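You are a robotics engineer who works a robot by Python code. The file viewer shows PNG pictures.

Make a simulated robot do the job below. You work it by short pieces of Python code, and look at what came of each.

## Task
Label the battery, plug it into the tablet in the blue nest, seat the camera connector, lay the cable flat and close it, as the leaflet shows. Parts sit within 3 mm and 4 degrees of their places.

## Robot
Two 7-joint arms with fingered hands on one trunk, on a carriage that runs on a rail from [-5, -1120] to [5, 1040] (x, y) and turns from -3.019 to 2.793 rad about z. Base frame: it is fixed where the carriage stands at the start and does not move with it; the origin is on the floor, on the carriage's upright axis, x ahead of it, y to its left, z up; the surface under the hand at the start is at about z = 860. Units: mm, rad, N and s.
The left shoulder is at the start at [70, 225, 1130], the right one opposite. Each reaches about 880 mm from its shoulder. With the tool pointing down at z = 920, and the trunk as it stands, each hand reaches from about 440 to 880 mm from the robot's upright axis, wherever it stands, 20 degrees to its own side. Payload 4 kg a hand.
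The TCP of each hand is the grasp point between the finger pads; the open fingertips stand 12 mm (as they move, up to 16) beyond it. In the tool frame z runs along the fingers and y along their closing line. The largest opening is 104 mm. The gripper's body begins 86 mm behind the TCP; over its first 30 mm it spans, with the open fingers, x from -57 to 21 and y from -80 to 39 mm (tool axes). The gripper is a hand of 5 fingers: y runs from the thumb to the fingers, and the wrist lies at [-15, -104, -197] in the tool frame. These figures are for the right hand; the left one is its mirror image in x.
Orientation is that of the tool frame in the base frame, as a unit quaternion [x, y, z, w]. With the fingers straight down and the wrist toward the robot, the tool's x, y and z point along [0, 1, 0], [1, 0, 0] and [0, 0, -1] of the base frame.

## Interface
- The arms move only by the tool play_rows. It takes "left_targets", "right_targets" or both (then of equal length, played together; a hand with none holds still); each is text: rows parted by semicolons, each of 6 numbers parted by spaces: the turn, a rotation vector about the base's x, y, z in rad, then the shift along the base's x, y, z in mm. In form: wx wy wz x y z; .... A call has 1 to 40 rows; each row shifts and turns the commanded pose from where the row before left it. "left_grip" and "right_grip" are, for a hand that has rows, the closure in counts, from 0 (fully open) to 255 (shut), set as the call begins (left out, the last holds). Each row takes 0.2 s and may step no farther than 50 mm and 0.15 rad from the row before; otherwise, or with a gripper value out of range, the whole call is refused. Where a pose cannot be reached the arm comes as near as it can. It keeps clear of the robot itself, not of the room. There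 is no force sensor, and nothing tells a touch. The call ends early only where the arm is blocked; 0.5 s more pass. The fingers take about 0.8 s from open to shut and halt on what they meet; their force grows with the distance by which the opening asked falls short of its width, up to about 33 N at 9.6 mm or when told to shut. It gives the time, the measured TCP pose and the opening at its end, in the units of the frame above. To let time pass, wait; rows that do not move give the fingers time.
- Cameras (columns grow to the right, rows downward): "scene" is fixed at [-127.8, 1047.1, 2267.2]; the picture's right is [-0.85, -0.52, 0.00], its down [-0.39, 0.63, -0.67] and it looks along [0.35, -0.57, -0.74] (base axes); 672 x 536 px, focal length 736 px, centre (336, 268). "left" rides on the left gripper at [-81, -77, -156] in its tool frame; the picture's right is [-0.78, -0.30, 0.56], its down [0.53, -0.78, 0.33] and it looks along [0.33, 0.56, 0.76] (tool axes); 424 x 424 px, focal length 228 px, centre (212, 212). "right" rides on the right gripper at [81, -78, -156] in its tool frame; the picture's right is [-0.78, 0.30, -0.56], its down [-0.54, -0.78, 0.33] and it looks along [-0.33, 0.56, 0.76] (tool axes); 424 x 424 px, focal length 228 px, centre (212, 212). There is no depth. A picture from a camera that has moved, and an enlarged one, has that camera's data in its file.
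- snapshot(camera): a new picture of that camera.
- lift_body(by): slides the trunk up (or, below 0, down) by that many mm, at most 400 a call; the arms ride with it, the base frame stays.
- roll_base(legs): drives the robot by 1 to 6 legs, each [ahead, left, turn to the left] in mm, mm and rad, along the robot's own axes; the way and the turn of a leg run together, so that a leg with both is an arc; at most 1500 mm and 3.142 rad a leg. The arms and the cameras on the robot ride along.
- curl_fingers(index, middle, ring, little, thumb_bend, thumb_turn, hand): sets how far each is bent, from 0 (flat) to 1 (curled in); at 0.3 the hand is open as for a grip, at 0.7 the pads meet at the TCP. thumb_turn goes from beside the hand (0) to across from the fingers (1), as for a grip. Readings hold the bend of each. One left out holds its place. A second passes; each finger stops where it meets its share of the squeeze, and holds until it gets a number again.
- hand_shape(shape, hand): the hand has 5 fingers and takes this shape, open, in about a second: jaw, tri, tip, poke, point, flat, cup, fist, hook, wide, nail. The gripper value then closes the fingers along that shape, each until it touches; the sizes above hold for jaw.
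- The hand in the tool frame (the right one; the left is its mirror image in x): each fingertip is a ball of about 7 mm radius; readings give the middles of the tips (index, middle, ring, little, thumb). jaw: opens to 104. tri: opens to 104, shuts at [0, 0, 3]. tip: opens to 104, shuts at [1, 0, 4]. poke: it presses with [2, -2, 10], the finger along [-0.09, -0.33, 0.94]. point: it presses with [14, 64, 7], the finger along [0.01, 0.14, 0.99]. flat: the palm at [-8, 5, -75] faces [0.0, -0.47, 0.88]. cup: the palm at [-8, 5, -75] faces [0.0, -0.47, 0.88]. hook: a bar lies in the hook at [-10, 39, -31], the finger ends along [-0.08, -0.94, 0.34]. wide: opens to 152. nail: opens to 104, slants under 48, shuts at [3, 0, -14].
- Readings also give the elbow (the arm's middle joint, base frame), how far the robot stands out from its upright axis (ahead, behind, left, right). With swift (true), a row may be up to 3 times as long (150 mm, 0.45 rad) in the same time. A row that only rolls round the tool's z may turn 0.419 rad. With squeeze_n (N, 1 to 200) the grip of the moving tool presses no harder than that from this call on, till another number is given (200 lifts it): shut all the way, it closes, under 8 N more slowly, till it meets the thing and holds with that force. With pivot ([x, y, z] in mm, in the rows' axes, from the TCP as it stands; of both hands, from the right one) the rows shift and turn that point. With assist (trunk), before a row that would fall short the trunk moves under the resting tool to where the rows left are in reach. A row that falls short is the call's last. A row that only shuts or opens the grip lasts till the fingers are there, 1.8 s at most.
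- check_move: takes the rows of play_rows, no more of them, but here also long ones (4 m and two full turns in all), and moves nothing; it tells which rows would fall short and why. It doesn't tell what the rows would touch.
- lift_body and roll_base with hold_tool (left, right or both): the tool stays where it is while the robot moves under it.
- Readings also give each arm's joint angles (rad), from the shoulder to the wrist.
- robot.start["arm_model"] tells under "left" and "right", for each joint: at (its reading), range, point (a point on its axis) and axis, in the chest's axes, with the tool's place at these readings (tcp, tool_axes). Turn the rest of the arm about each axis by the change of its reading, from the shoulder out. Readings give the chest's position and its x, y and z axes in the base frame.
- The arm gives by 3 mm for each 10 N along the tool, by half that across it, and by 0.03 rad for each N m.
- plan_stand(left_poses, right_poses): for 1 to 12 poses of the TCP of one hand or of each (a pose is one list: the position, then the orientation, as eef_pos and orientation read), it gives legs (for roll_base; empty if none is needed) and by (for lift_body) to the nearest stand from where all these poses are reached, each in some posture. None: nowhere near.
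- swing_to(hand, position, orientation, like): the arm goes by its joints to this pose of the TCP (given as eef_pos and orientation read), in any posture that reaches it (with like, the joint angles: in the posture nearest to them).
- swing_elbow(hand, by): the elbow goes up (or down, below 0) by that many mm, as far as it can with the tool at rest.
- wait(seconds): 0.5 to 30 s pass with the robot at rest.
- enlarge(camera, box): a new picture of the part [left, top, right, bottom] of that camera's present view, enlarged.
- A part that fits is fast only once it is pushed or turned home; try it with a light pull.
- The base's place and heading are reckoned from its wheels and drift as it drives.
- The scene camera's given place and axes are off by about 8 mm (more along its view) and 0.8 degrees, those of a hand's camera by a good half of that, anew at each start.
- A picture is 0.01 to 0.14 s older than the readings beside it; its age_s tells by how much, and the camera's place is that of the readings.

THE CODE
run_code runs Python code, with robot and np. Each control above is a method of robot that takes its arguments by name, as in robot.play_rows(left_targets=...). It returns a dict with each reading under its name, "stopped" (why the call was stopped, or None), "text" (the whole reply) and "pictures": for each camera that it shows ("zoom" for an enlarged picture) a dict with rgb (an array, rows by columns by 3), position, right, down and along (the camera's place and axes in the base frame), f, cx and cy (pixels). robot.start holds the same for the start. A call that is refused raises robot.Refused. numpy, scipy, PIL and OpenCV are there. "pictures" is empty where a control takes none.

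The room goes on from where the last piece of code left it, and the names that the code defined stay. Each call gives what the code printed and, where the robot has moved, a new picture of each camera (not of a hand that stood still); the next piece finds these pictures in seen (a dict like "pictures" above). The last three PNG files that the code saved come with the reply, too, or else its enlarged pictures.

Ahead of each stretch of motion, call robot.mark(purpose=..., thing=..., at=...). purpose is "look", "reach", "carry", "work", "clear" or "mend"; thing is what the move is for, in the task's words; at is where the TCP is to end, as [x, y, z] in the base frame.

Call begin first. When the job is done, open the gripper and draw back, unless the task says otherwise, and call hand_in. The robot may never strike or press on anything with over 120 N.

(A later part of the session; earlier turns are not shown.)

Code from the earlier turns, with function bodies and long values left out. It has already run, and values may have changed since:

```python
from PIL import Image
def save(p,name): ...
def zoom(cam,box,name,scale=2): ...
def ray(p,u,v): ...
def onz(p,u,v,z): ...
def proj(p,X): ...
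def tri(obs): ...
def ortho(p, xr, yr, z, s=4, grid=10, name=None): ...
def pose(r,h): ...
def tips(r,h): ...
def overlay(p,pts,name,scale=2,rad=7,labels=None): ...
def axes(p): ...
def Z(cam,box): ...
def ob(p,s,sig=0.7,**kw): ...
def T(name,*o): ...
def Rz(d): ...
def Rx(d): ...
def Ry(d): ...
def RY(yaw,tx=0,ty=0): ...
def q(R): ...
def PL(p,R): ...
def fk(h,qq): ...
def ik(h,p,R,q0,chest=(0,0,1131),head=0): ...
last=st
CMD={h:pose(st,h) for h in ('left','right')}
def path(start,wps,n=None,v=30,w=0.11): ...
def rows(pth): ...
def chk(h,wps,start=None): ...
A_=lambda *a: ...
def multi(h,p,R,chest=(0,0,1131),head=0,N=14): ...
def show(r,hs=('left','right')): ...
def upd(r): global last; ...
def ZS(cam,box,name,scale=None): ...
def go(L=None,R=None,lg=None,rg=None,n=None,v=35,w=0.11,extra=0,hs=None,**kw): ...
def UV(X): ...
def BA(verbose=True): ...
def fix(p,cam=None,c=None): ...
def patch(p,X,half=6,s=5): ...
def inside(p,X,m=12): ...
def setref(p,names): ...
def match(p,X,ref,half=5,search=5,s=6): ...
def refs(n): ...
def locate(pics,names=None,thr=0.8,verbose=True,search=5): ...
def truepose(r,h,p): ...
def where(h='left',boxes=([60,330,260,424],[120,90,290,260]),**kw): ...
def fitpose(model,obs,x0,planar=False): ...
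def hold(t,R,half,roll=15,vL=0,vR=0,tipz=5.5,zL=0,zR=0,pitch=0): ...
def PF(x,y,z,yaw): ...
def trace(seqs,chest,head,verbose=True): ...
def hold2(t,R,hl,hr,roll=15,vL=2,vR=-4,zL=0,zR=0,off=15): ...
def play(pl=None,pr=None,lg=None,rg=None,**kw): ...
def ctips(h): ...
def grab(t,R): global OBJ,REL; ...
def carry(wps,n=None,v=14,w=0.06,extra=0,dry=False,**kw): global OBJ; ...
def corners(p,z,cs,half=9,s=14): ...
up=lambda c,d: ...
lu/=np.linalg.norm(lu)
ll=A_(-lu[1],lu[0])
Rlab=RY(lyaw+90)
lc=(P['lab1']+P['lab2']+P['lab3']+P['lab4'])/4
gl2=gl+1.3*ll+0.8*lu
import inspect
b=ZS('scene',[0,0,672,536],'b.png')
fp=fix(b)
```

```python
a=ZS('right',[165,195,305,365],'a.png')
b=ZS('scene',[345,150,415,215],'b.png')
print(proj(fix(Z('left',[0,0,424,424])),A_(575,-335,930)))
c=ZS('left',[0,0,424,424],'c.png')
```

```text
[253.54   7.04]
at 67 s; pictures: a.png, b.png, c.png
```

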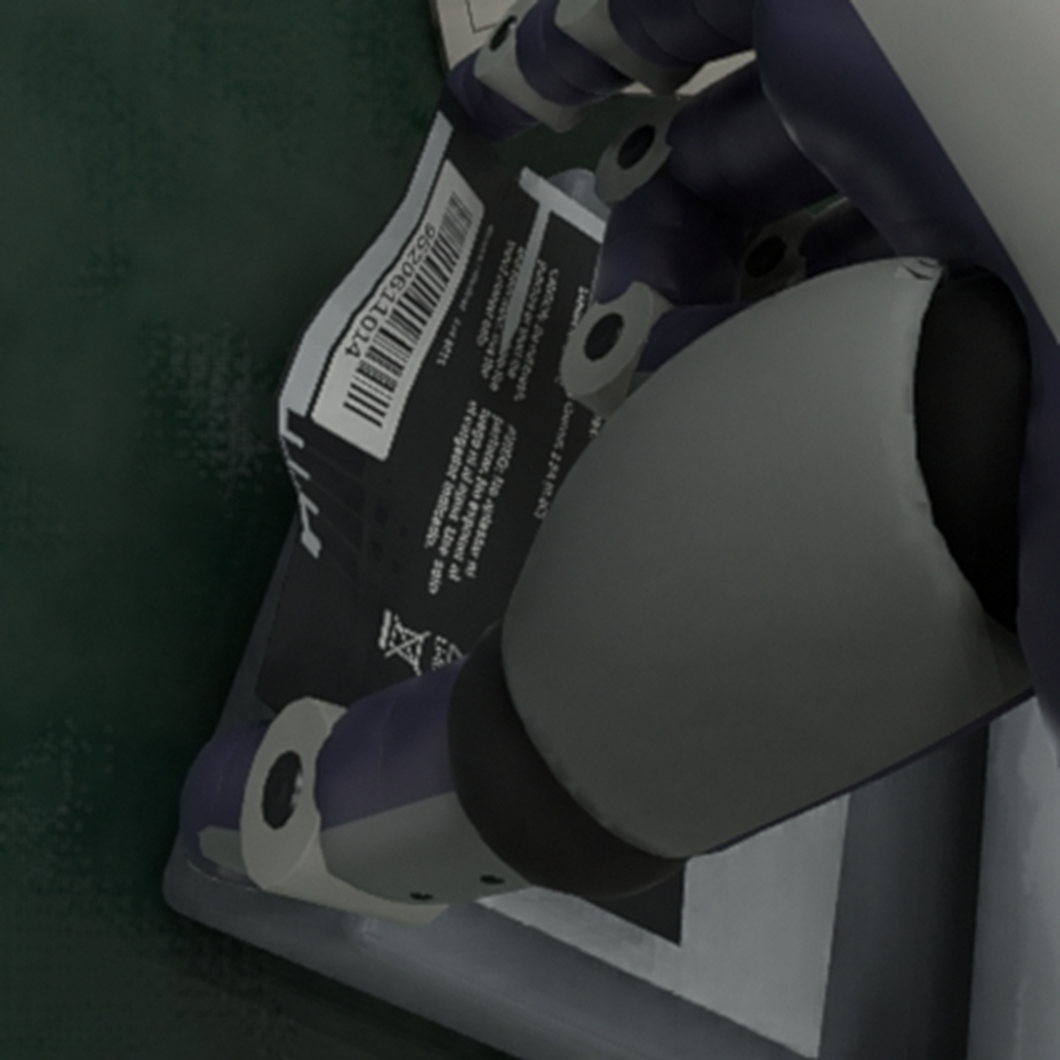

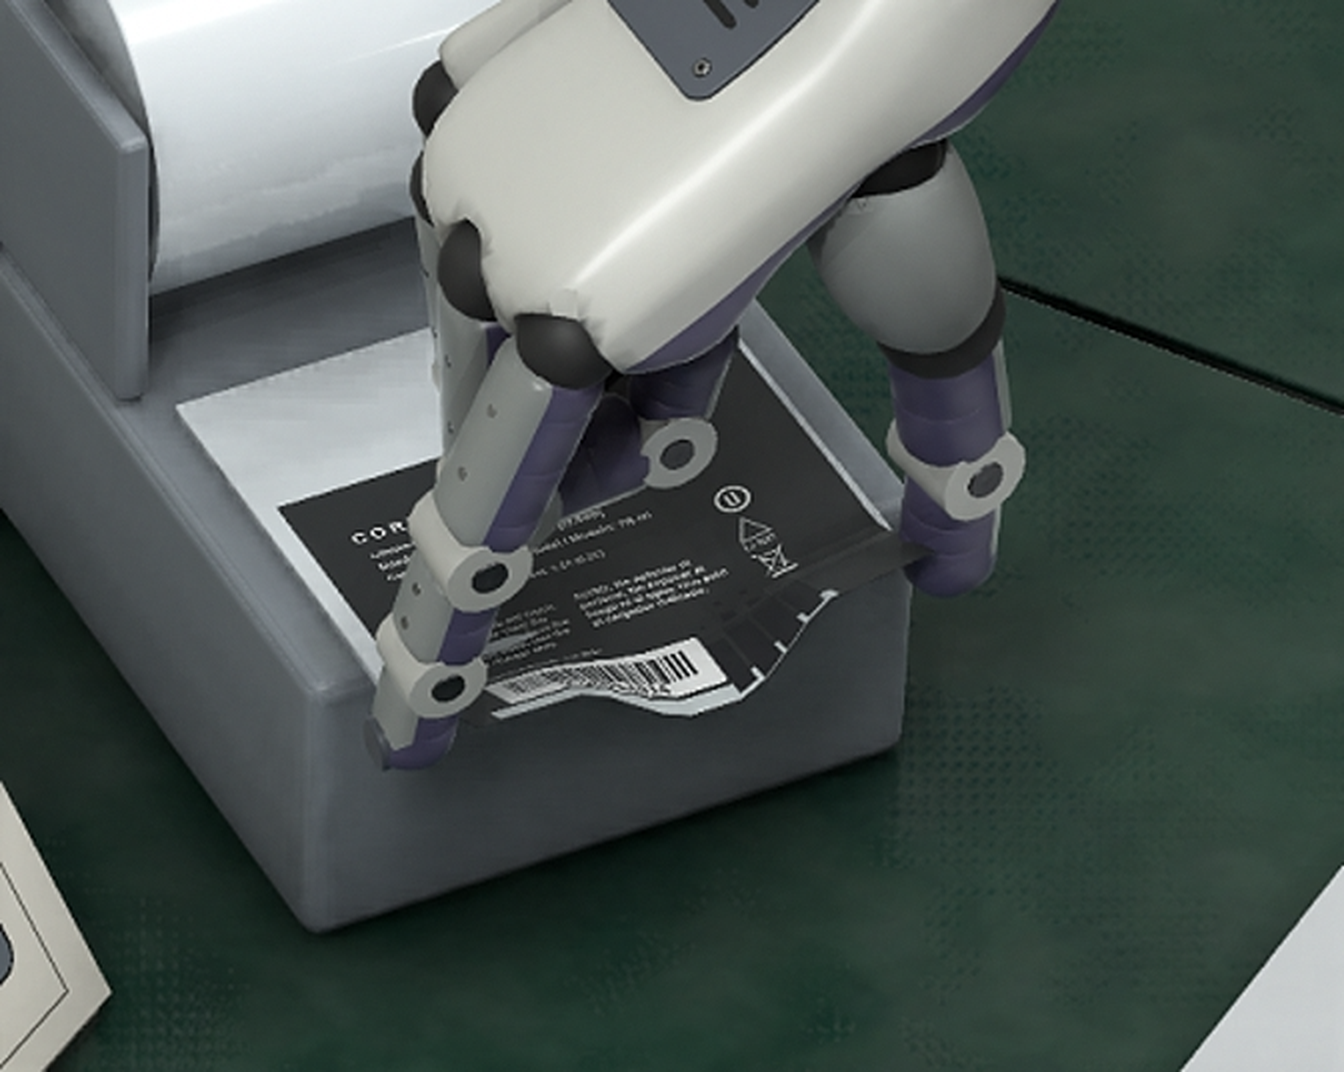

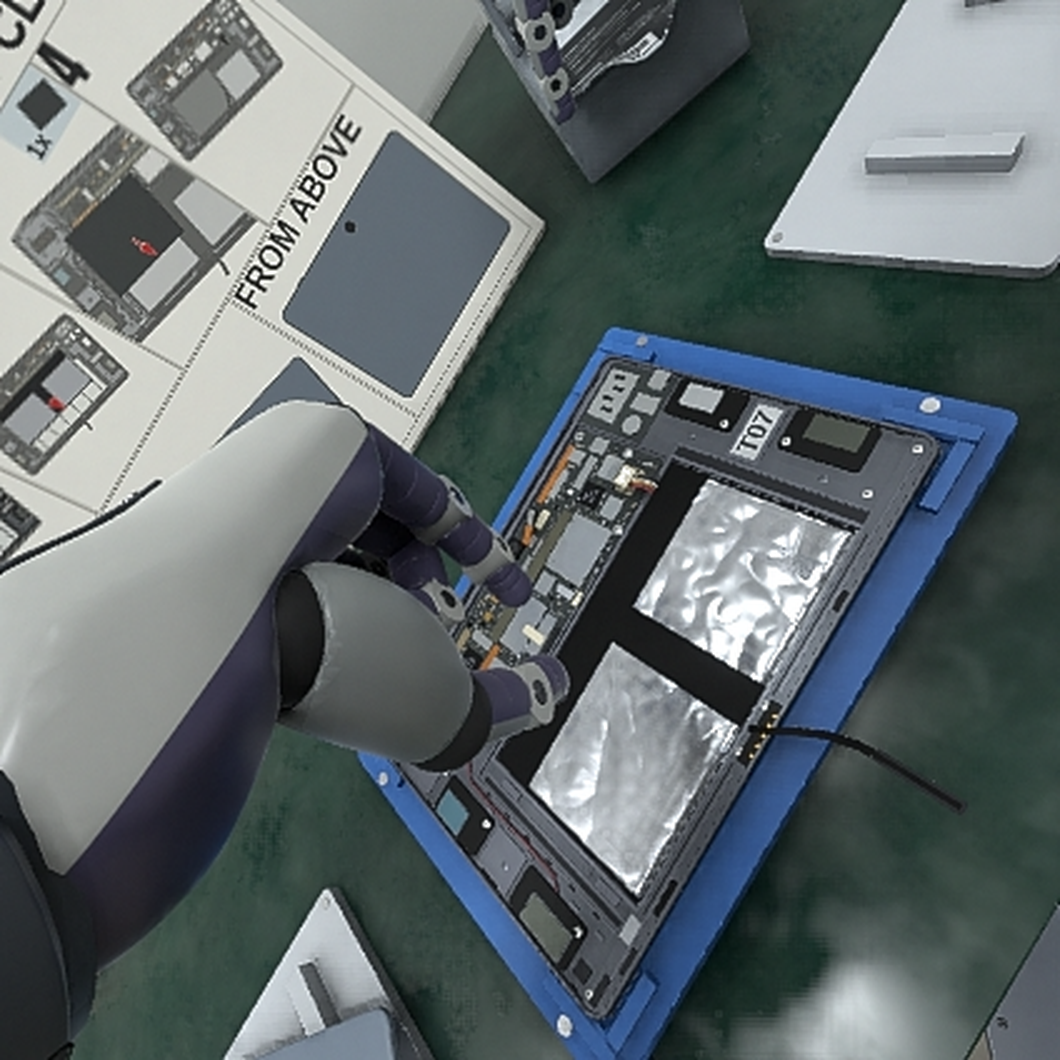

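```python
print(lc,lu,ll,gl2)
locate([Z('right',[0,0,212,212]),Z('right',[0,0,424,424])])
a=Z('right',[185,290,255,360]); b=Z('scene',[380,170,405,195]); c=Z('right',[195,190,265,260])
ct=ctips('right'); print(ct[[0,4]])
def bright(p,g=0.6):
    q_=dict(p); q_['rgb']=(255*(p['rgb']/255.)**g).astype(np.uint8); return q_
overlay(bright(fix(a)),ct[[0,4]],'a.png',2.5)
overlay(bright(fix(b)),ct[[0,4]],'b.png',2)
overlay(bright(fix(c)),ct[[0,4]],'c.png',2.5)
```

```text
[ 591.75 -345.24  919.07] [ 0.83 -0.56] [0.56 0.83] [ 571.52 -330.03]
18 pts [('ndotFR', 1.2), ('scrD', 0.6), ('scrE', 1.6), ('scrF', 1.0), ('scrFR', 0.1), ('scrM', 0.2), ('disc', 0.5), ('ndotFR', 0.8), ('scrD', 0.4), ('scrE', 1.6), ('scrF', 0.4), ('scrFR', 0.8), ('scrM', 0.8), ('disc', 3.0), ('bar1', 1.3), ('bar2a', 1.8), ('bar2d', 0.5), ('lin2', 1.4)] [ 0.04 -0.12  0.1 ] [0.43 0.47 0.57]
[[ 598.2  -287.96  925.2 ]
 [ 543.73 -371.96  925.8 ]]
at 67 s; pictures: a.png, b.png, c.png
```

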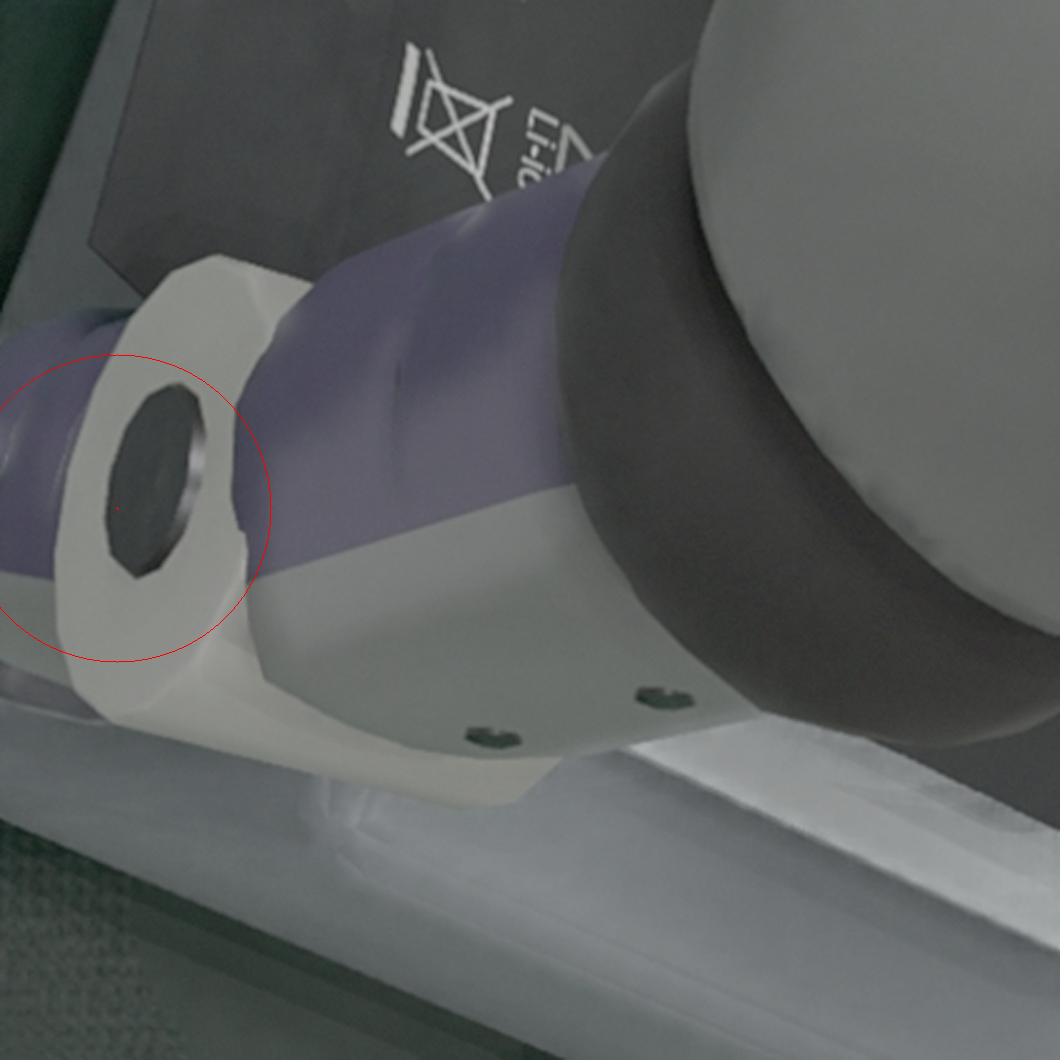

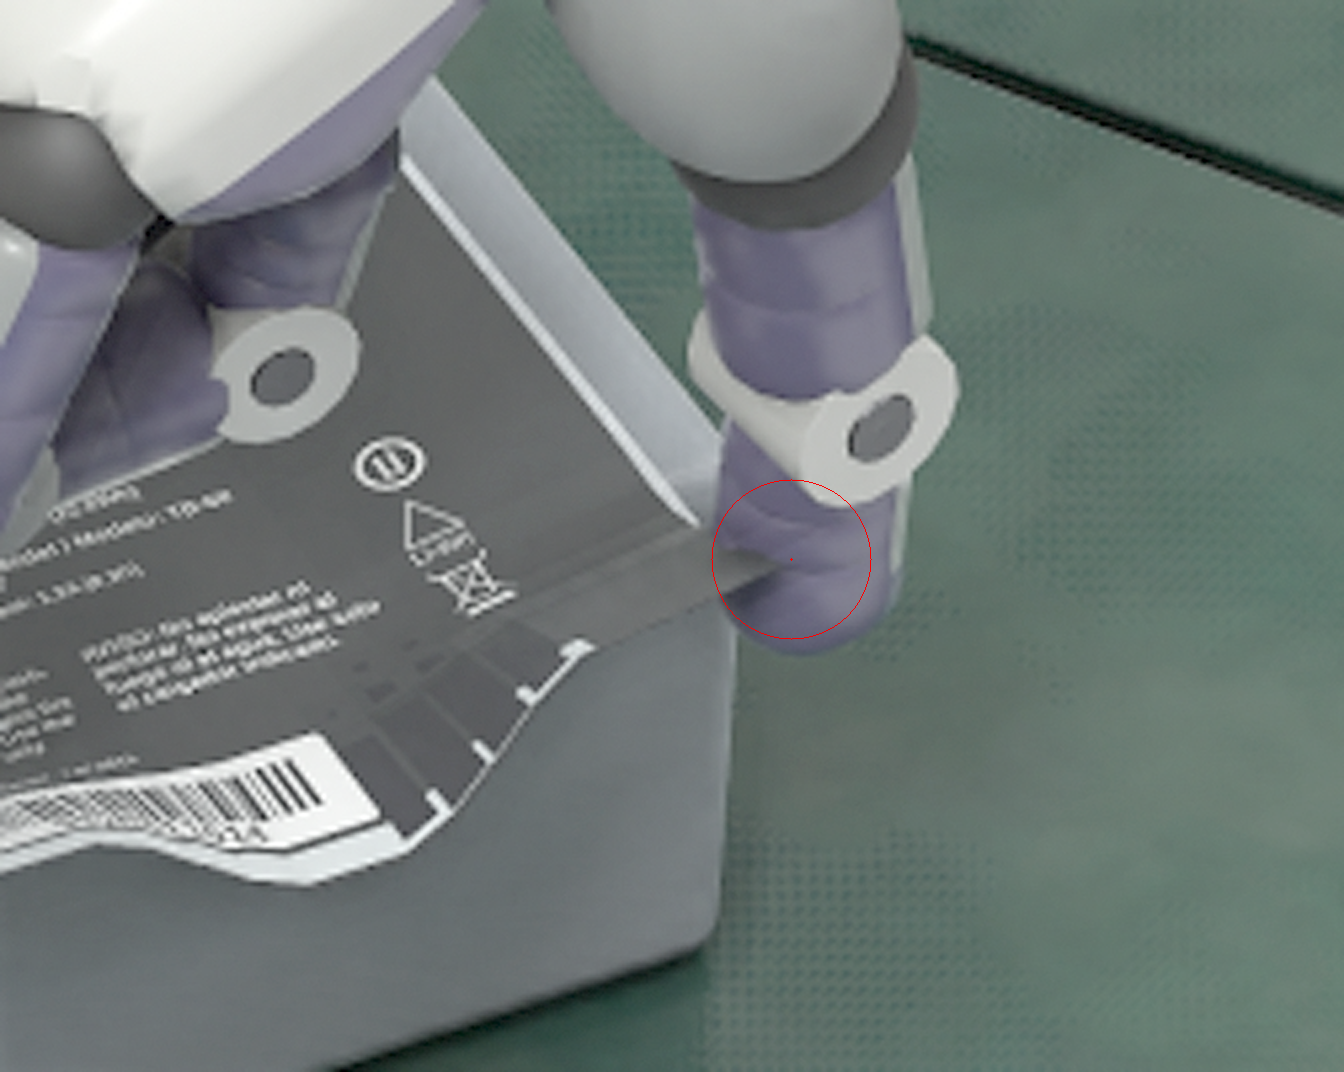

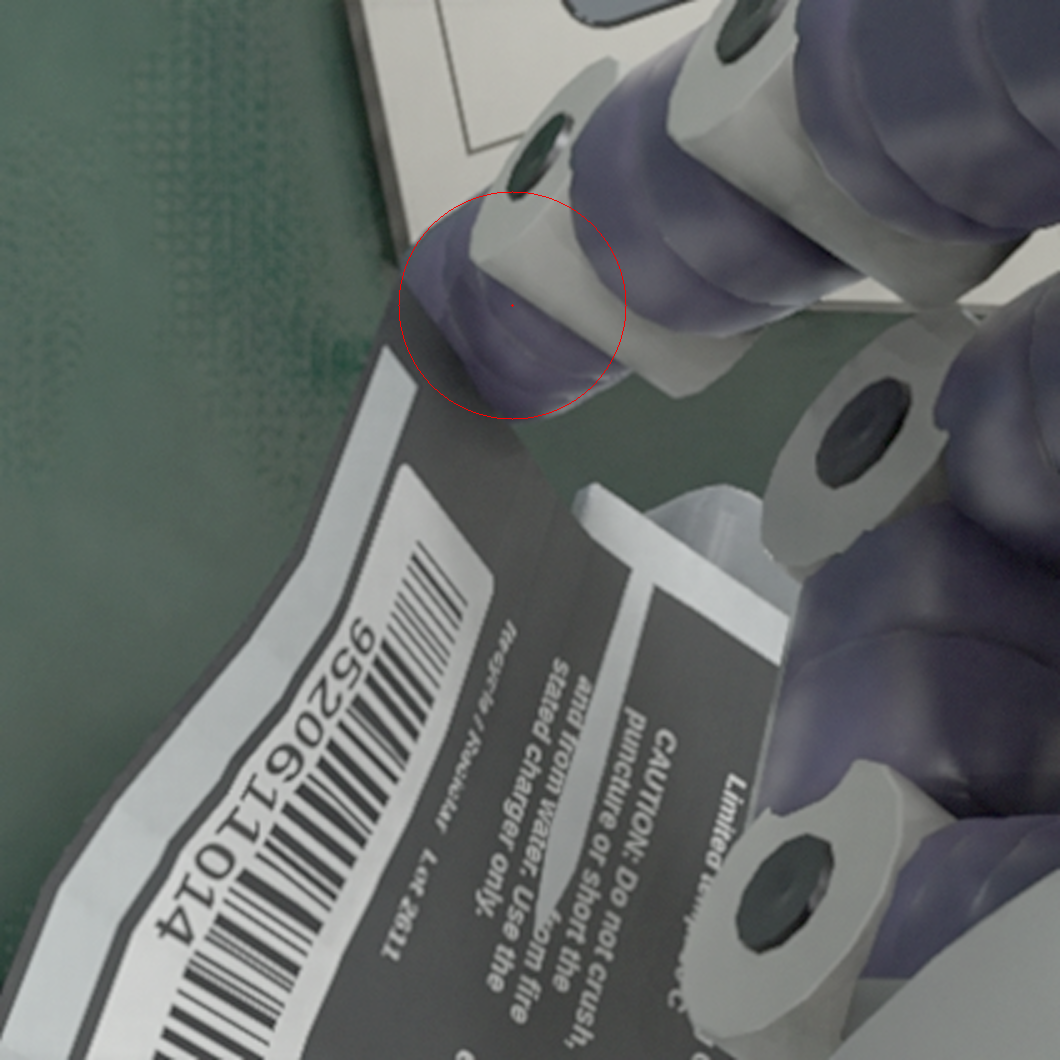

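```python
X=T('FR',(a,2.5,90,243),(b,2,778,565))
def lab(X): d=np.array(X)-lc; return np.round([-d[:2]@ll,d[:2]@lu,X[2]],1)
print(lab(X),[lab(x) for x in ct[[0,4]]])
a2=Z('right',[185,230,255,300]); b2=Z('scene',[362,175,392,200])
for p,n,s in ((a2,'a.png',2.5),(b2,'b.png',2)):
    im=Image.fromarray(bright(p)['rgb']); im.resize((int(im.width*s),int(im.height*s)),Image.LANCZOS).save(n)
c2=Z('left',[215,0,285,70]); im=Image.fromarray(bright(c2)['rgb']); im.resize((int(im.width*2.5),int(im.height*2.5)),Image.LANCZOS).save('c.png')
```

```text
FR [ 539.05 -359.7   936.14] [0.06 0.06]
[ 41.4 -35.6 936.1] [array([-51.1, -26.7, 925.2]), array([ 49. , -24.9, 925.8])]
at 67 s; pictures: a.png, b.png, c.png
```

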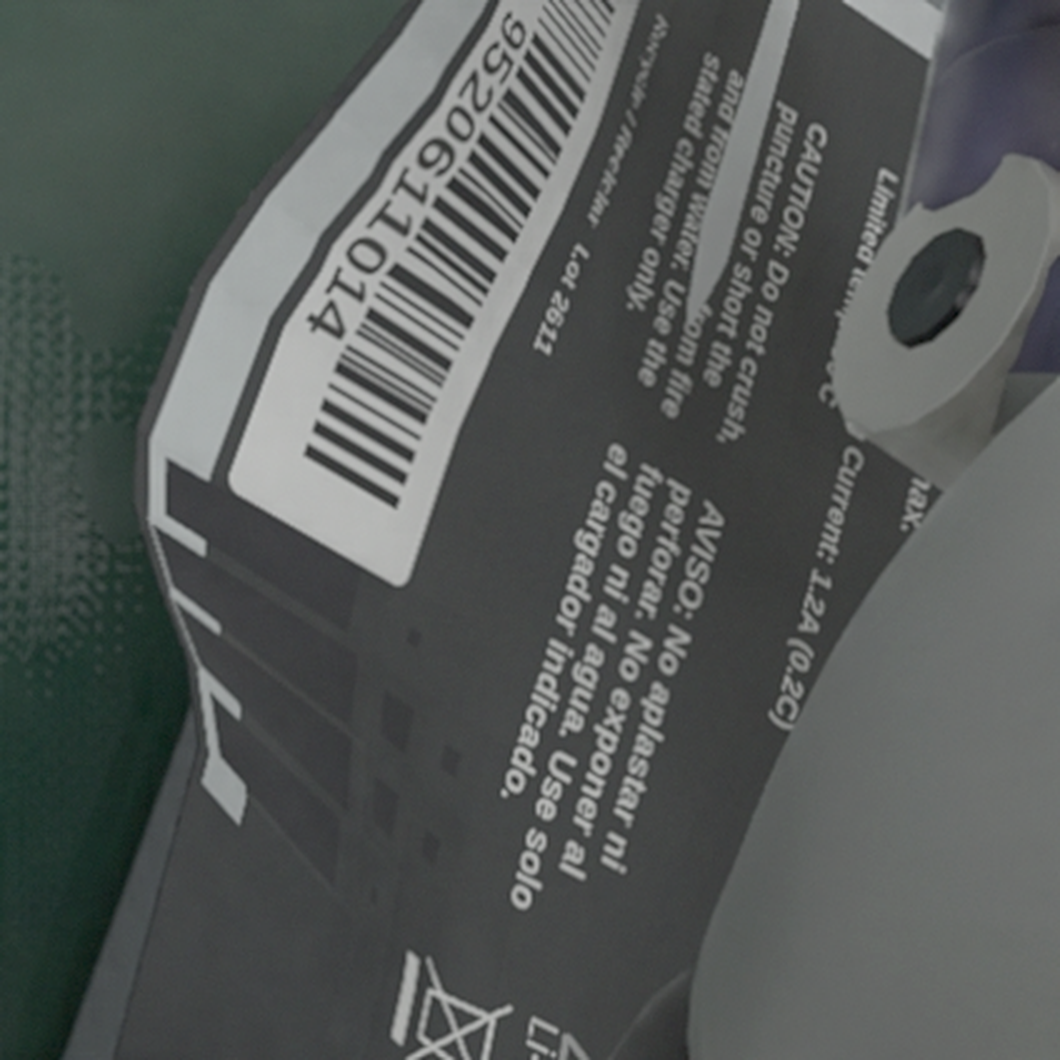

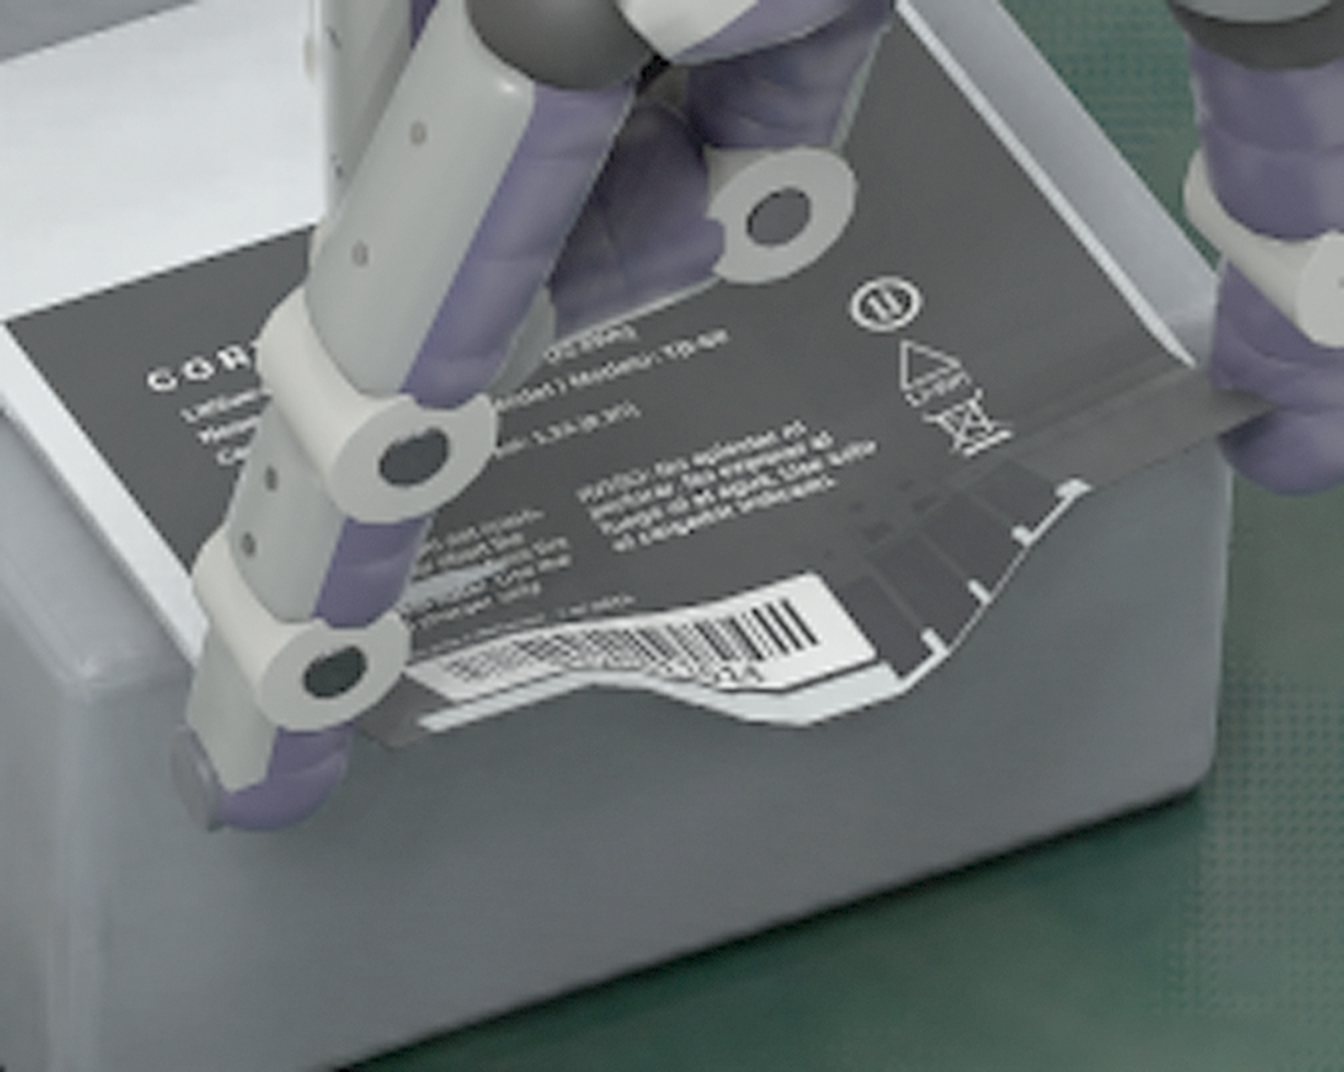

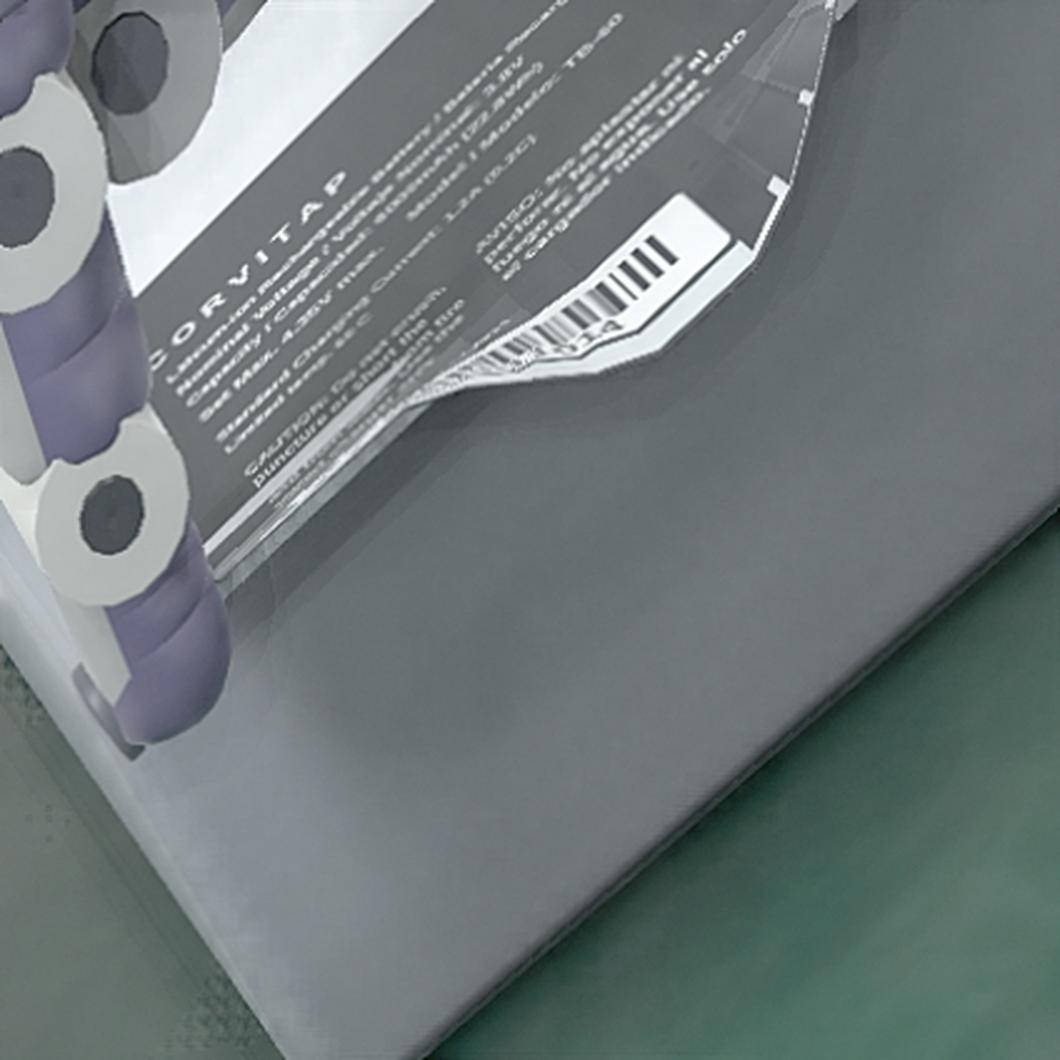

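```python
chest=(0,0,1290)
def Lp(X,Y,z): return np.array([*(lc[:2]-ll*X+lu*Y),z])
def tr(h,seq,chest=chest,head=0,q0=None,start=None):
    q0=np.array(last[h+'_joint angles']) if q0 is None else q0; prev=start or CMD[h]
    for tg in seq:
        w=9;eb=0
        for pp in path(prev,[tg],n=8)[1:]:
            q0,e,mg,el=ik(h,pp[0],pp[1],q0,chest,head); w=min(w,mg); eb=max(eb,e)
        prev=tg; print('  ',h[0],q0,round(eb,1),round(w,2),el.round())
    return q0
for al in (25,35,45):
    print('palm up',al)
    tr('right',[(Lp(0,-70,950),RY(100,(90-al)/2)),(Lp(0,-28,926),RY(146,90-al)),(Lp(0,0,980),RY(146,90-al)),(A_(385,-23,900),RY(180,90-al)),(A_(345,-23,900),RY(180,90-al))])
for al in (45,):
    print('natural',al)
    tr('right',[(Lp(0,-70,950),RY(10,-(90-al)/2)),(Lp(0,-28,926),RY(-34,al-90)),(Lp(0,0,980),RY(-34,al-90)),(A_(385,-23,900),RY(0,al-90)),(A_(345,-23,900),RY(0,al-90))])
```

```text
palm up 25
   r [ 1.33  0.88 -1.57  1.58  1.48 -1.35 -1.05] 0.0 0.66 [ 294. -475. 1234.]
   r [ 1.1   0.91 -1.54  1.82  0.7  -1.34 -1.48] 0.0 0.65 [ 270. -482. 1190.]
   r [ 1.26  0.94 -1.57  1.81  0.84 -1.36 -1.56] 0.0 0.65 [ 276. -488. 1225.]
   r [ 1.13  0.28 -1.96  2.14  0.49 -1.62 -1.11] 0.0 0.34 [ 367. -300. 1142.]
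   r [ 1.15  0.2  -2.06  2.2   0.49 -1.68 -0.96] 0.0 0.31 [ 374. -276. 1145.]
palm up 35
   r [ 1.3   0.91 -1.52  1.55  1.56 -1.33 -1.12] 0.0 0.68 [ 287. -481. 1230.]
   r [ 1.18  0.92 -1.55  1.75  0.96 -1.31 -1.61] 0.0 0.68 [ 276. -483. 1206.]
   r [ 1.34  0.94 -1.59  1.72  1.09 -1.34 -1.69] 0.0 0.66 [ 282. -487. 1239.]
   r [ 1.2   0.3  -1.91  2.12  0.73 -1.51 -1.18] 0.0 0.37 [ 376. -308. 1165.]
   r [ 1.21  0.25 -1.99  2.19  0.71 -1.56 -1.04] 0.0 0.32 [ 380. -291. 1164.]
palm up 45
   r [ 1.26  0.93 -1.47  1.52  1.63 -1.32 -1.2 ] 0.0 0.69 [ 280. -485. 1226.]
   r [ 1.24  0.9  -1.56  1.64  1.21 -1.31 -1.75] 0.0 0.68 [ 284. -480. 1218.]
   r [ 1.4   0.91 -1.61  1.59  1.32 -1.36 -1.83] 0.0 0.65 [ 291. -482. 1251.]
   r [ 1.24  0.33 -1.85  2.06  0.97 -1.43 -1.3 ] 0.0 0.44 [ 379. -316. 1178.]
   r [ 1.24  0.3  -1.9   2.15  0.93 -1.46 -1.17] 0.0 0.36 [ 380. -306. 1175.]
natural 45
   r [ 0.01  1.03 -0.35  2.05  0.34 -0.64  0.73] 0.0 0.47 [  91. -514. 1110.]
   r [-0.01  0.36 -0.32  1.84 -0.98 -1.02  1.33] 0.0 0.45 [  85. -339.  970.]
   r [ 0.07  0.37 -0.26  1.9  -0.83 -1.04  1.14] 0.0 0.61 [ 112. -343.  973.]
   r [-0.18  0.34 -1.05  2.01 -1.38 -1.1   1.43] 0.0 0.42 [  21. -321.  967.]
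   r [-0.25  0.36 -1.11  2.04 -1.47 -1.15  1.47] 0.0 0.47 [  -2. -330.  974.]
at 67 s; pictures: none, as the robot has not moved
```

```python
al=30; Rp=RY(146,90-al)
pin=Lp(-1,-13-13*np.cos(np.radians(al)),919+13*np.sin(np.radians(al)))
gp=pin-Rp@A_(1,0,4); print(gp,lab(gp))
pre=(gp-35*A_(*lu,0),Rp)
w1=(Lp(0,-40,946),RY(60,2))
w2=(Lp(0,-70,948),RY(105,32))
chk('right',[w1,w2,pre,(gp,Rp),(Lp(0,0,985),Rp),(A_(385,-23,960),RY(180,55))])
```

```text
[ 569.88 -328.09  927.5 ] [ -2.  -27.7 927.5]
right hand would fall short: row 6 (row 6: the arm would meet the other arm; short by 72.0 mm and 0.105 rad; the last pose is in reach with the trunk moved by 50.0 mm; with assist the robot looks for a place from which the rows are in reach)
right fingertips at the last pose, as now bent (base frame): [[360.0, -24.0, 917.0], [345.0, -14.0, 993.0], [339.0, 2.0, 1000.0], [335.0, 13.0, 1004.0], [416.0, -23.0, 1000.0]]
at 67 s; pictures: scene
```

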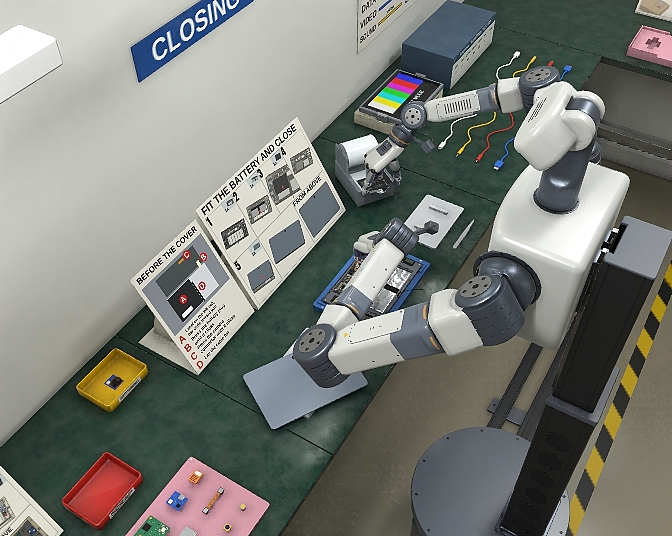

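```python
robot.mark(purpose='mend',thing='label',at=[float(v) for v in gp])
pr=[CMD['right']]+path(CMD['right'],[w1],n=3)
r=play(None,pr,rg=10,squeeze_n=10)
b=ZS('scene',[345,150,415,215],'b.png')
a=ZS('right',[165,195,305,365],'a.png')
```

```text
t 72.8 stopped None
right [ 558.9 -323.6  946.2] err [ 0.31 -0.72  0.2 ] [-0.11  0.09 -0.16] gap 95.8 q [1.365, 1.098, -1.714, 1.494, 1.993, -0.789, -0.901] elbow [237.9, -518.4, 1252.0]
   tips [[-0.1, 52.2, 4.6], [-8.9, -4.3, -46.8], [-25.3, -6.9, -54.7], [-37.8, -7.4, -62.1], [0.7, -58.1, 2.0]] [0.34, 0.93, 0.95, 0.96, 0.33, 0.97]
at 73 s; pictures: scene, right, b.png, a.png
```

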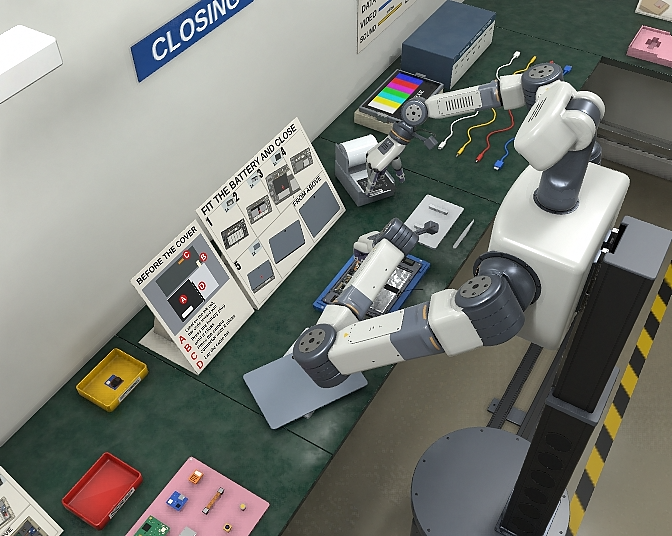

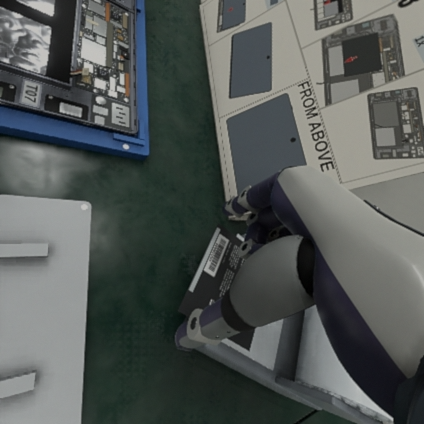

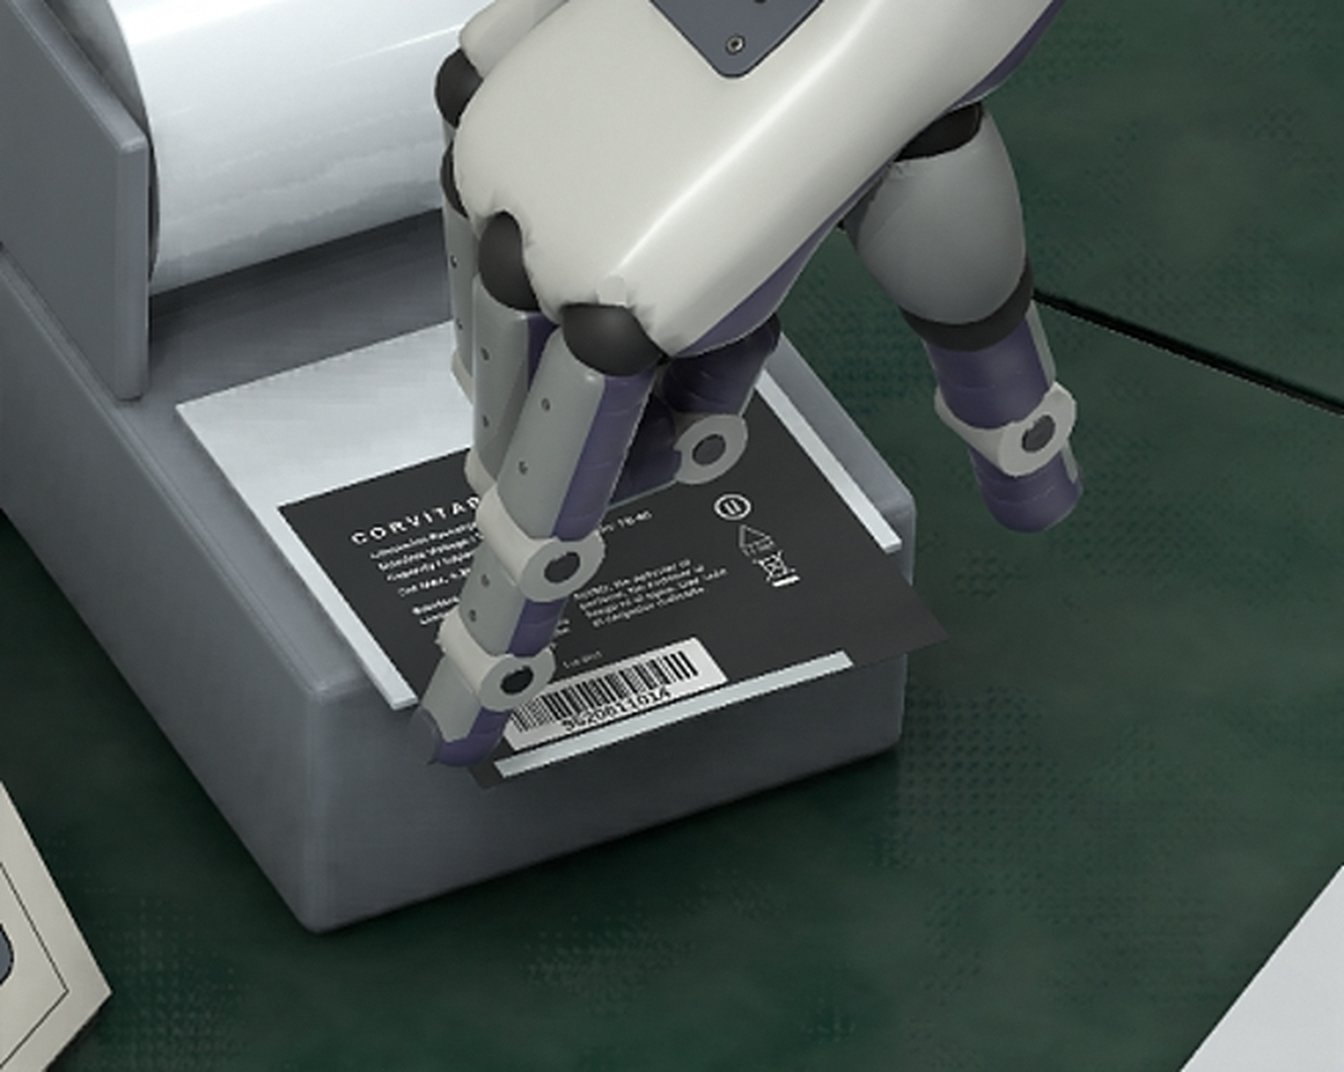

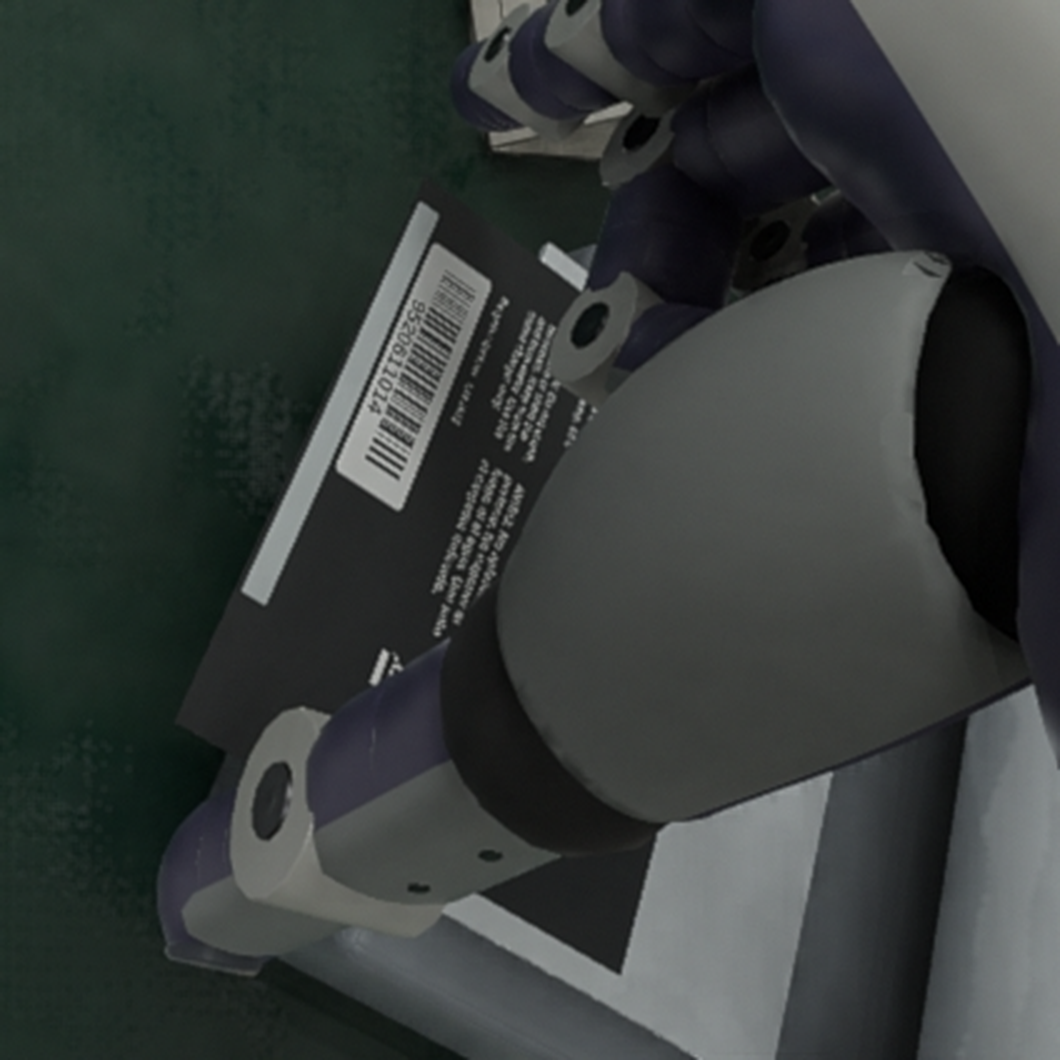

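```python
robot.mark(purpose='reach',thing='label',at=[float(v) for v in gp])
r=go(R=[(Lp(0,-66,948),RY(100,30)),pre],rg=178,w=0.115)
b=ZS('scene',[345,150,425,214],'b.png')
a=ZS('right',[120,160,320,360],'a.png')
```

```text
rows 18
t 76.7 stopped None
right [ 539.3 -307.8  927.4] err [-1.56  0.72 -0.1 ] [-0.11  0.01  0.15] gap 30.4 q [1.576, 0.845, -2.119, 1.901, 0.941, -1.15, -1.244] elbow [309.6, -466.6, 1276.0]
   tips [[0.0, 22.6, 4.8], [-8.9, -4.3, -46.8], [-25.3, -6.9, -54.7], [-36.1, -7.7, -62.4], [0.6, -24.2, 2.4]] [0.57, 0.93, 0.95, 0.96, 0.58, 1.0]
at 77 s; pictures: scene, right, b.png, a.png
```

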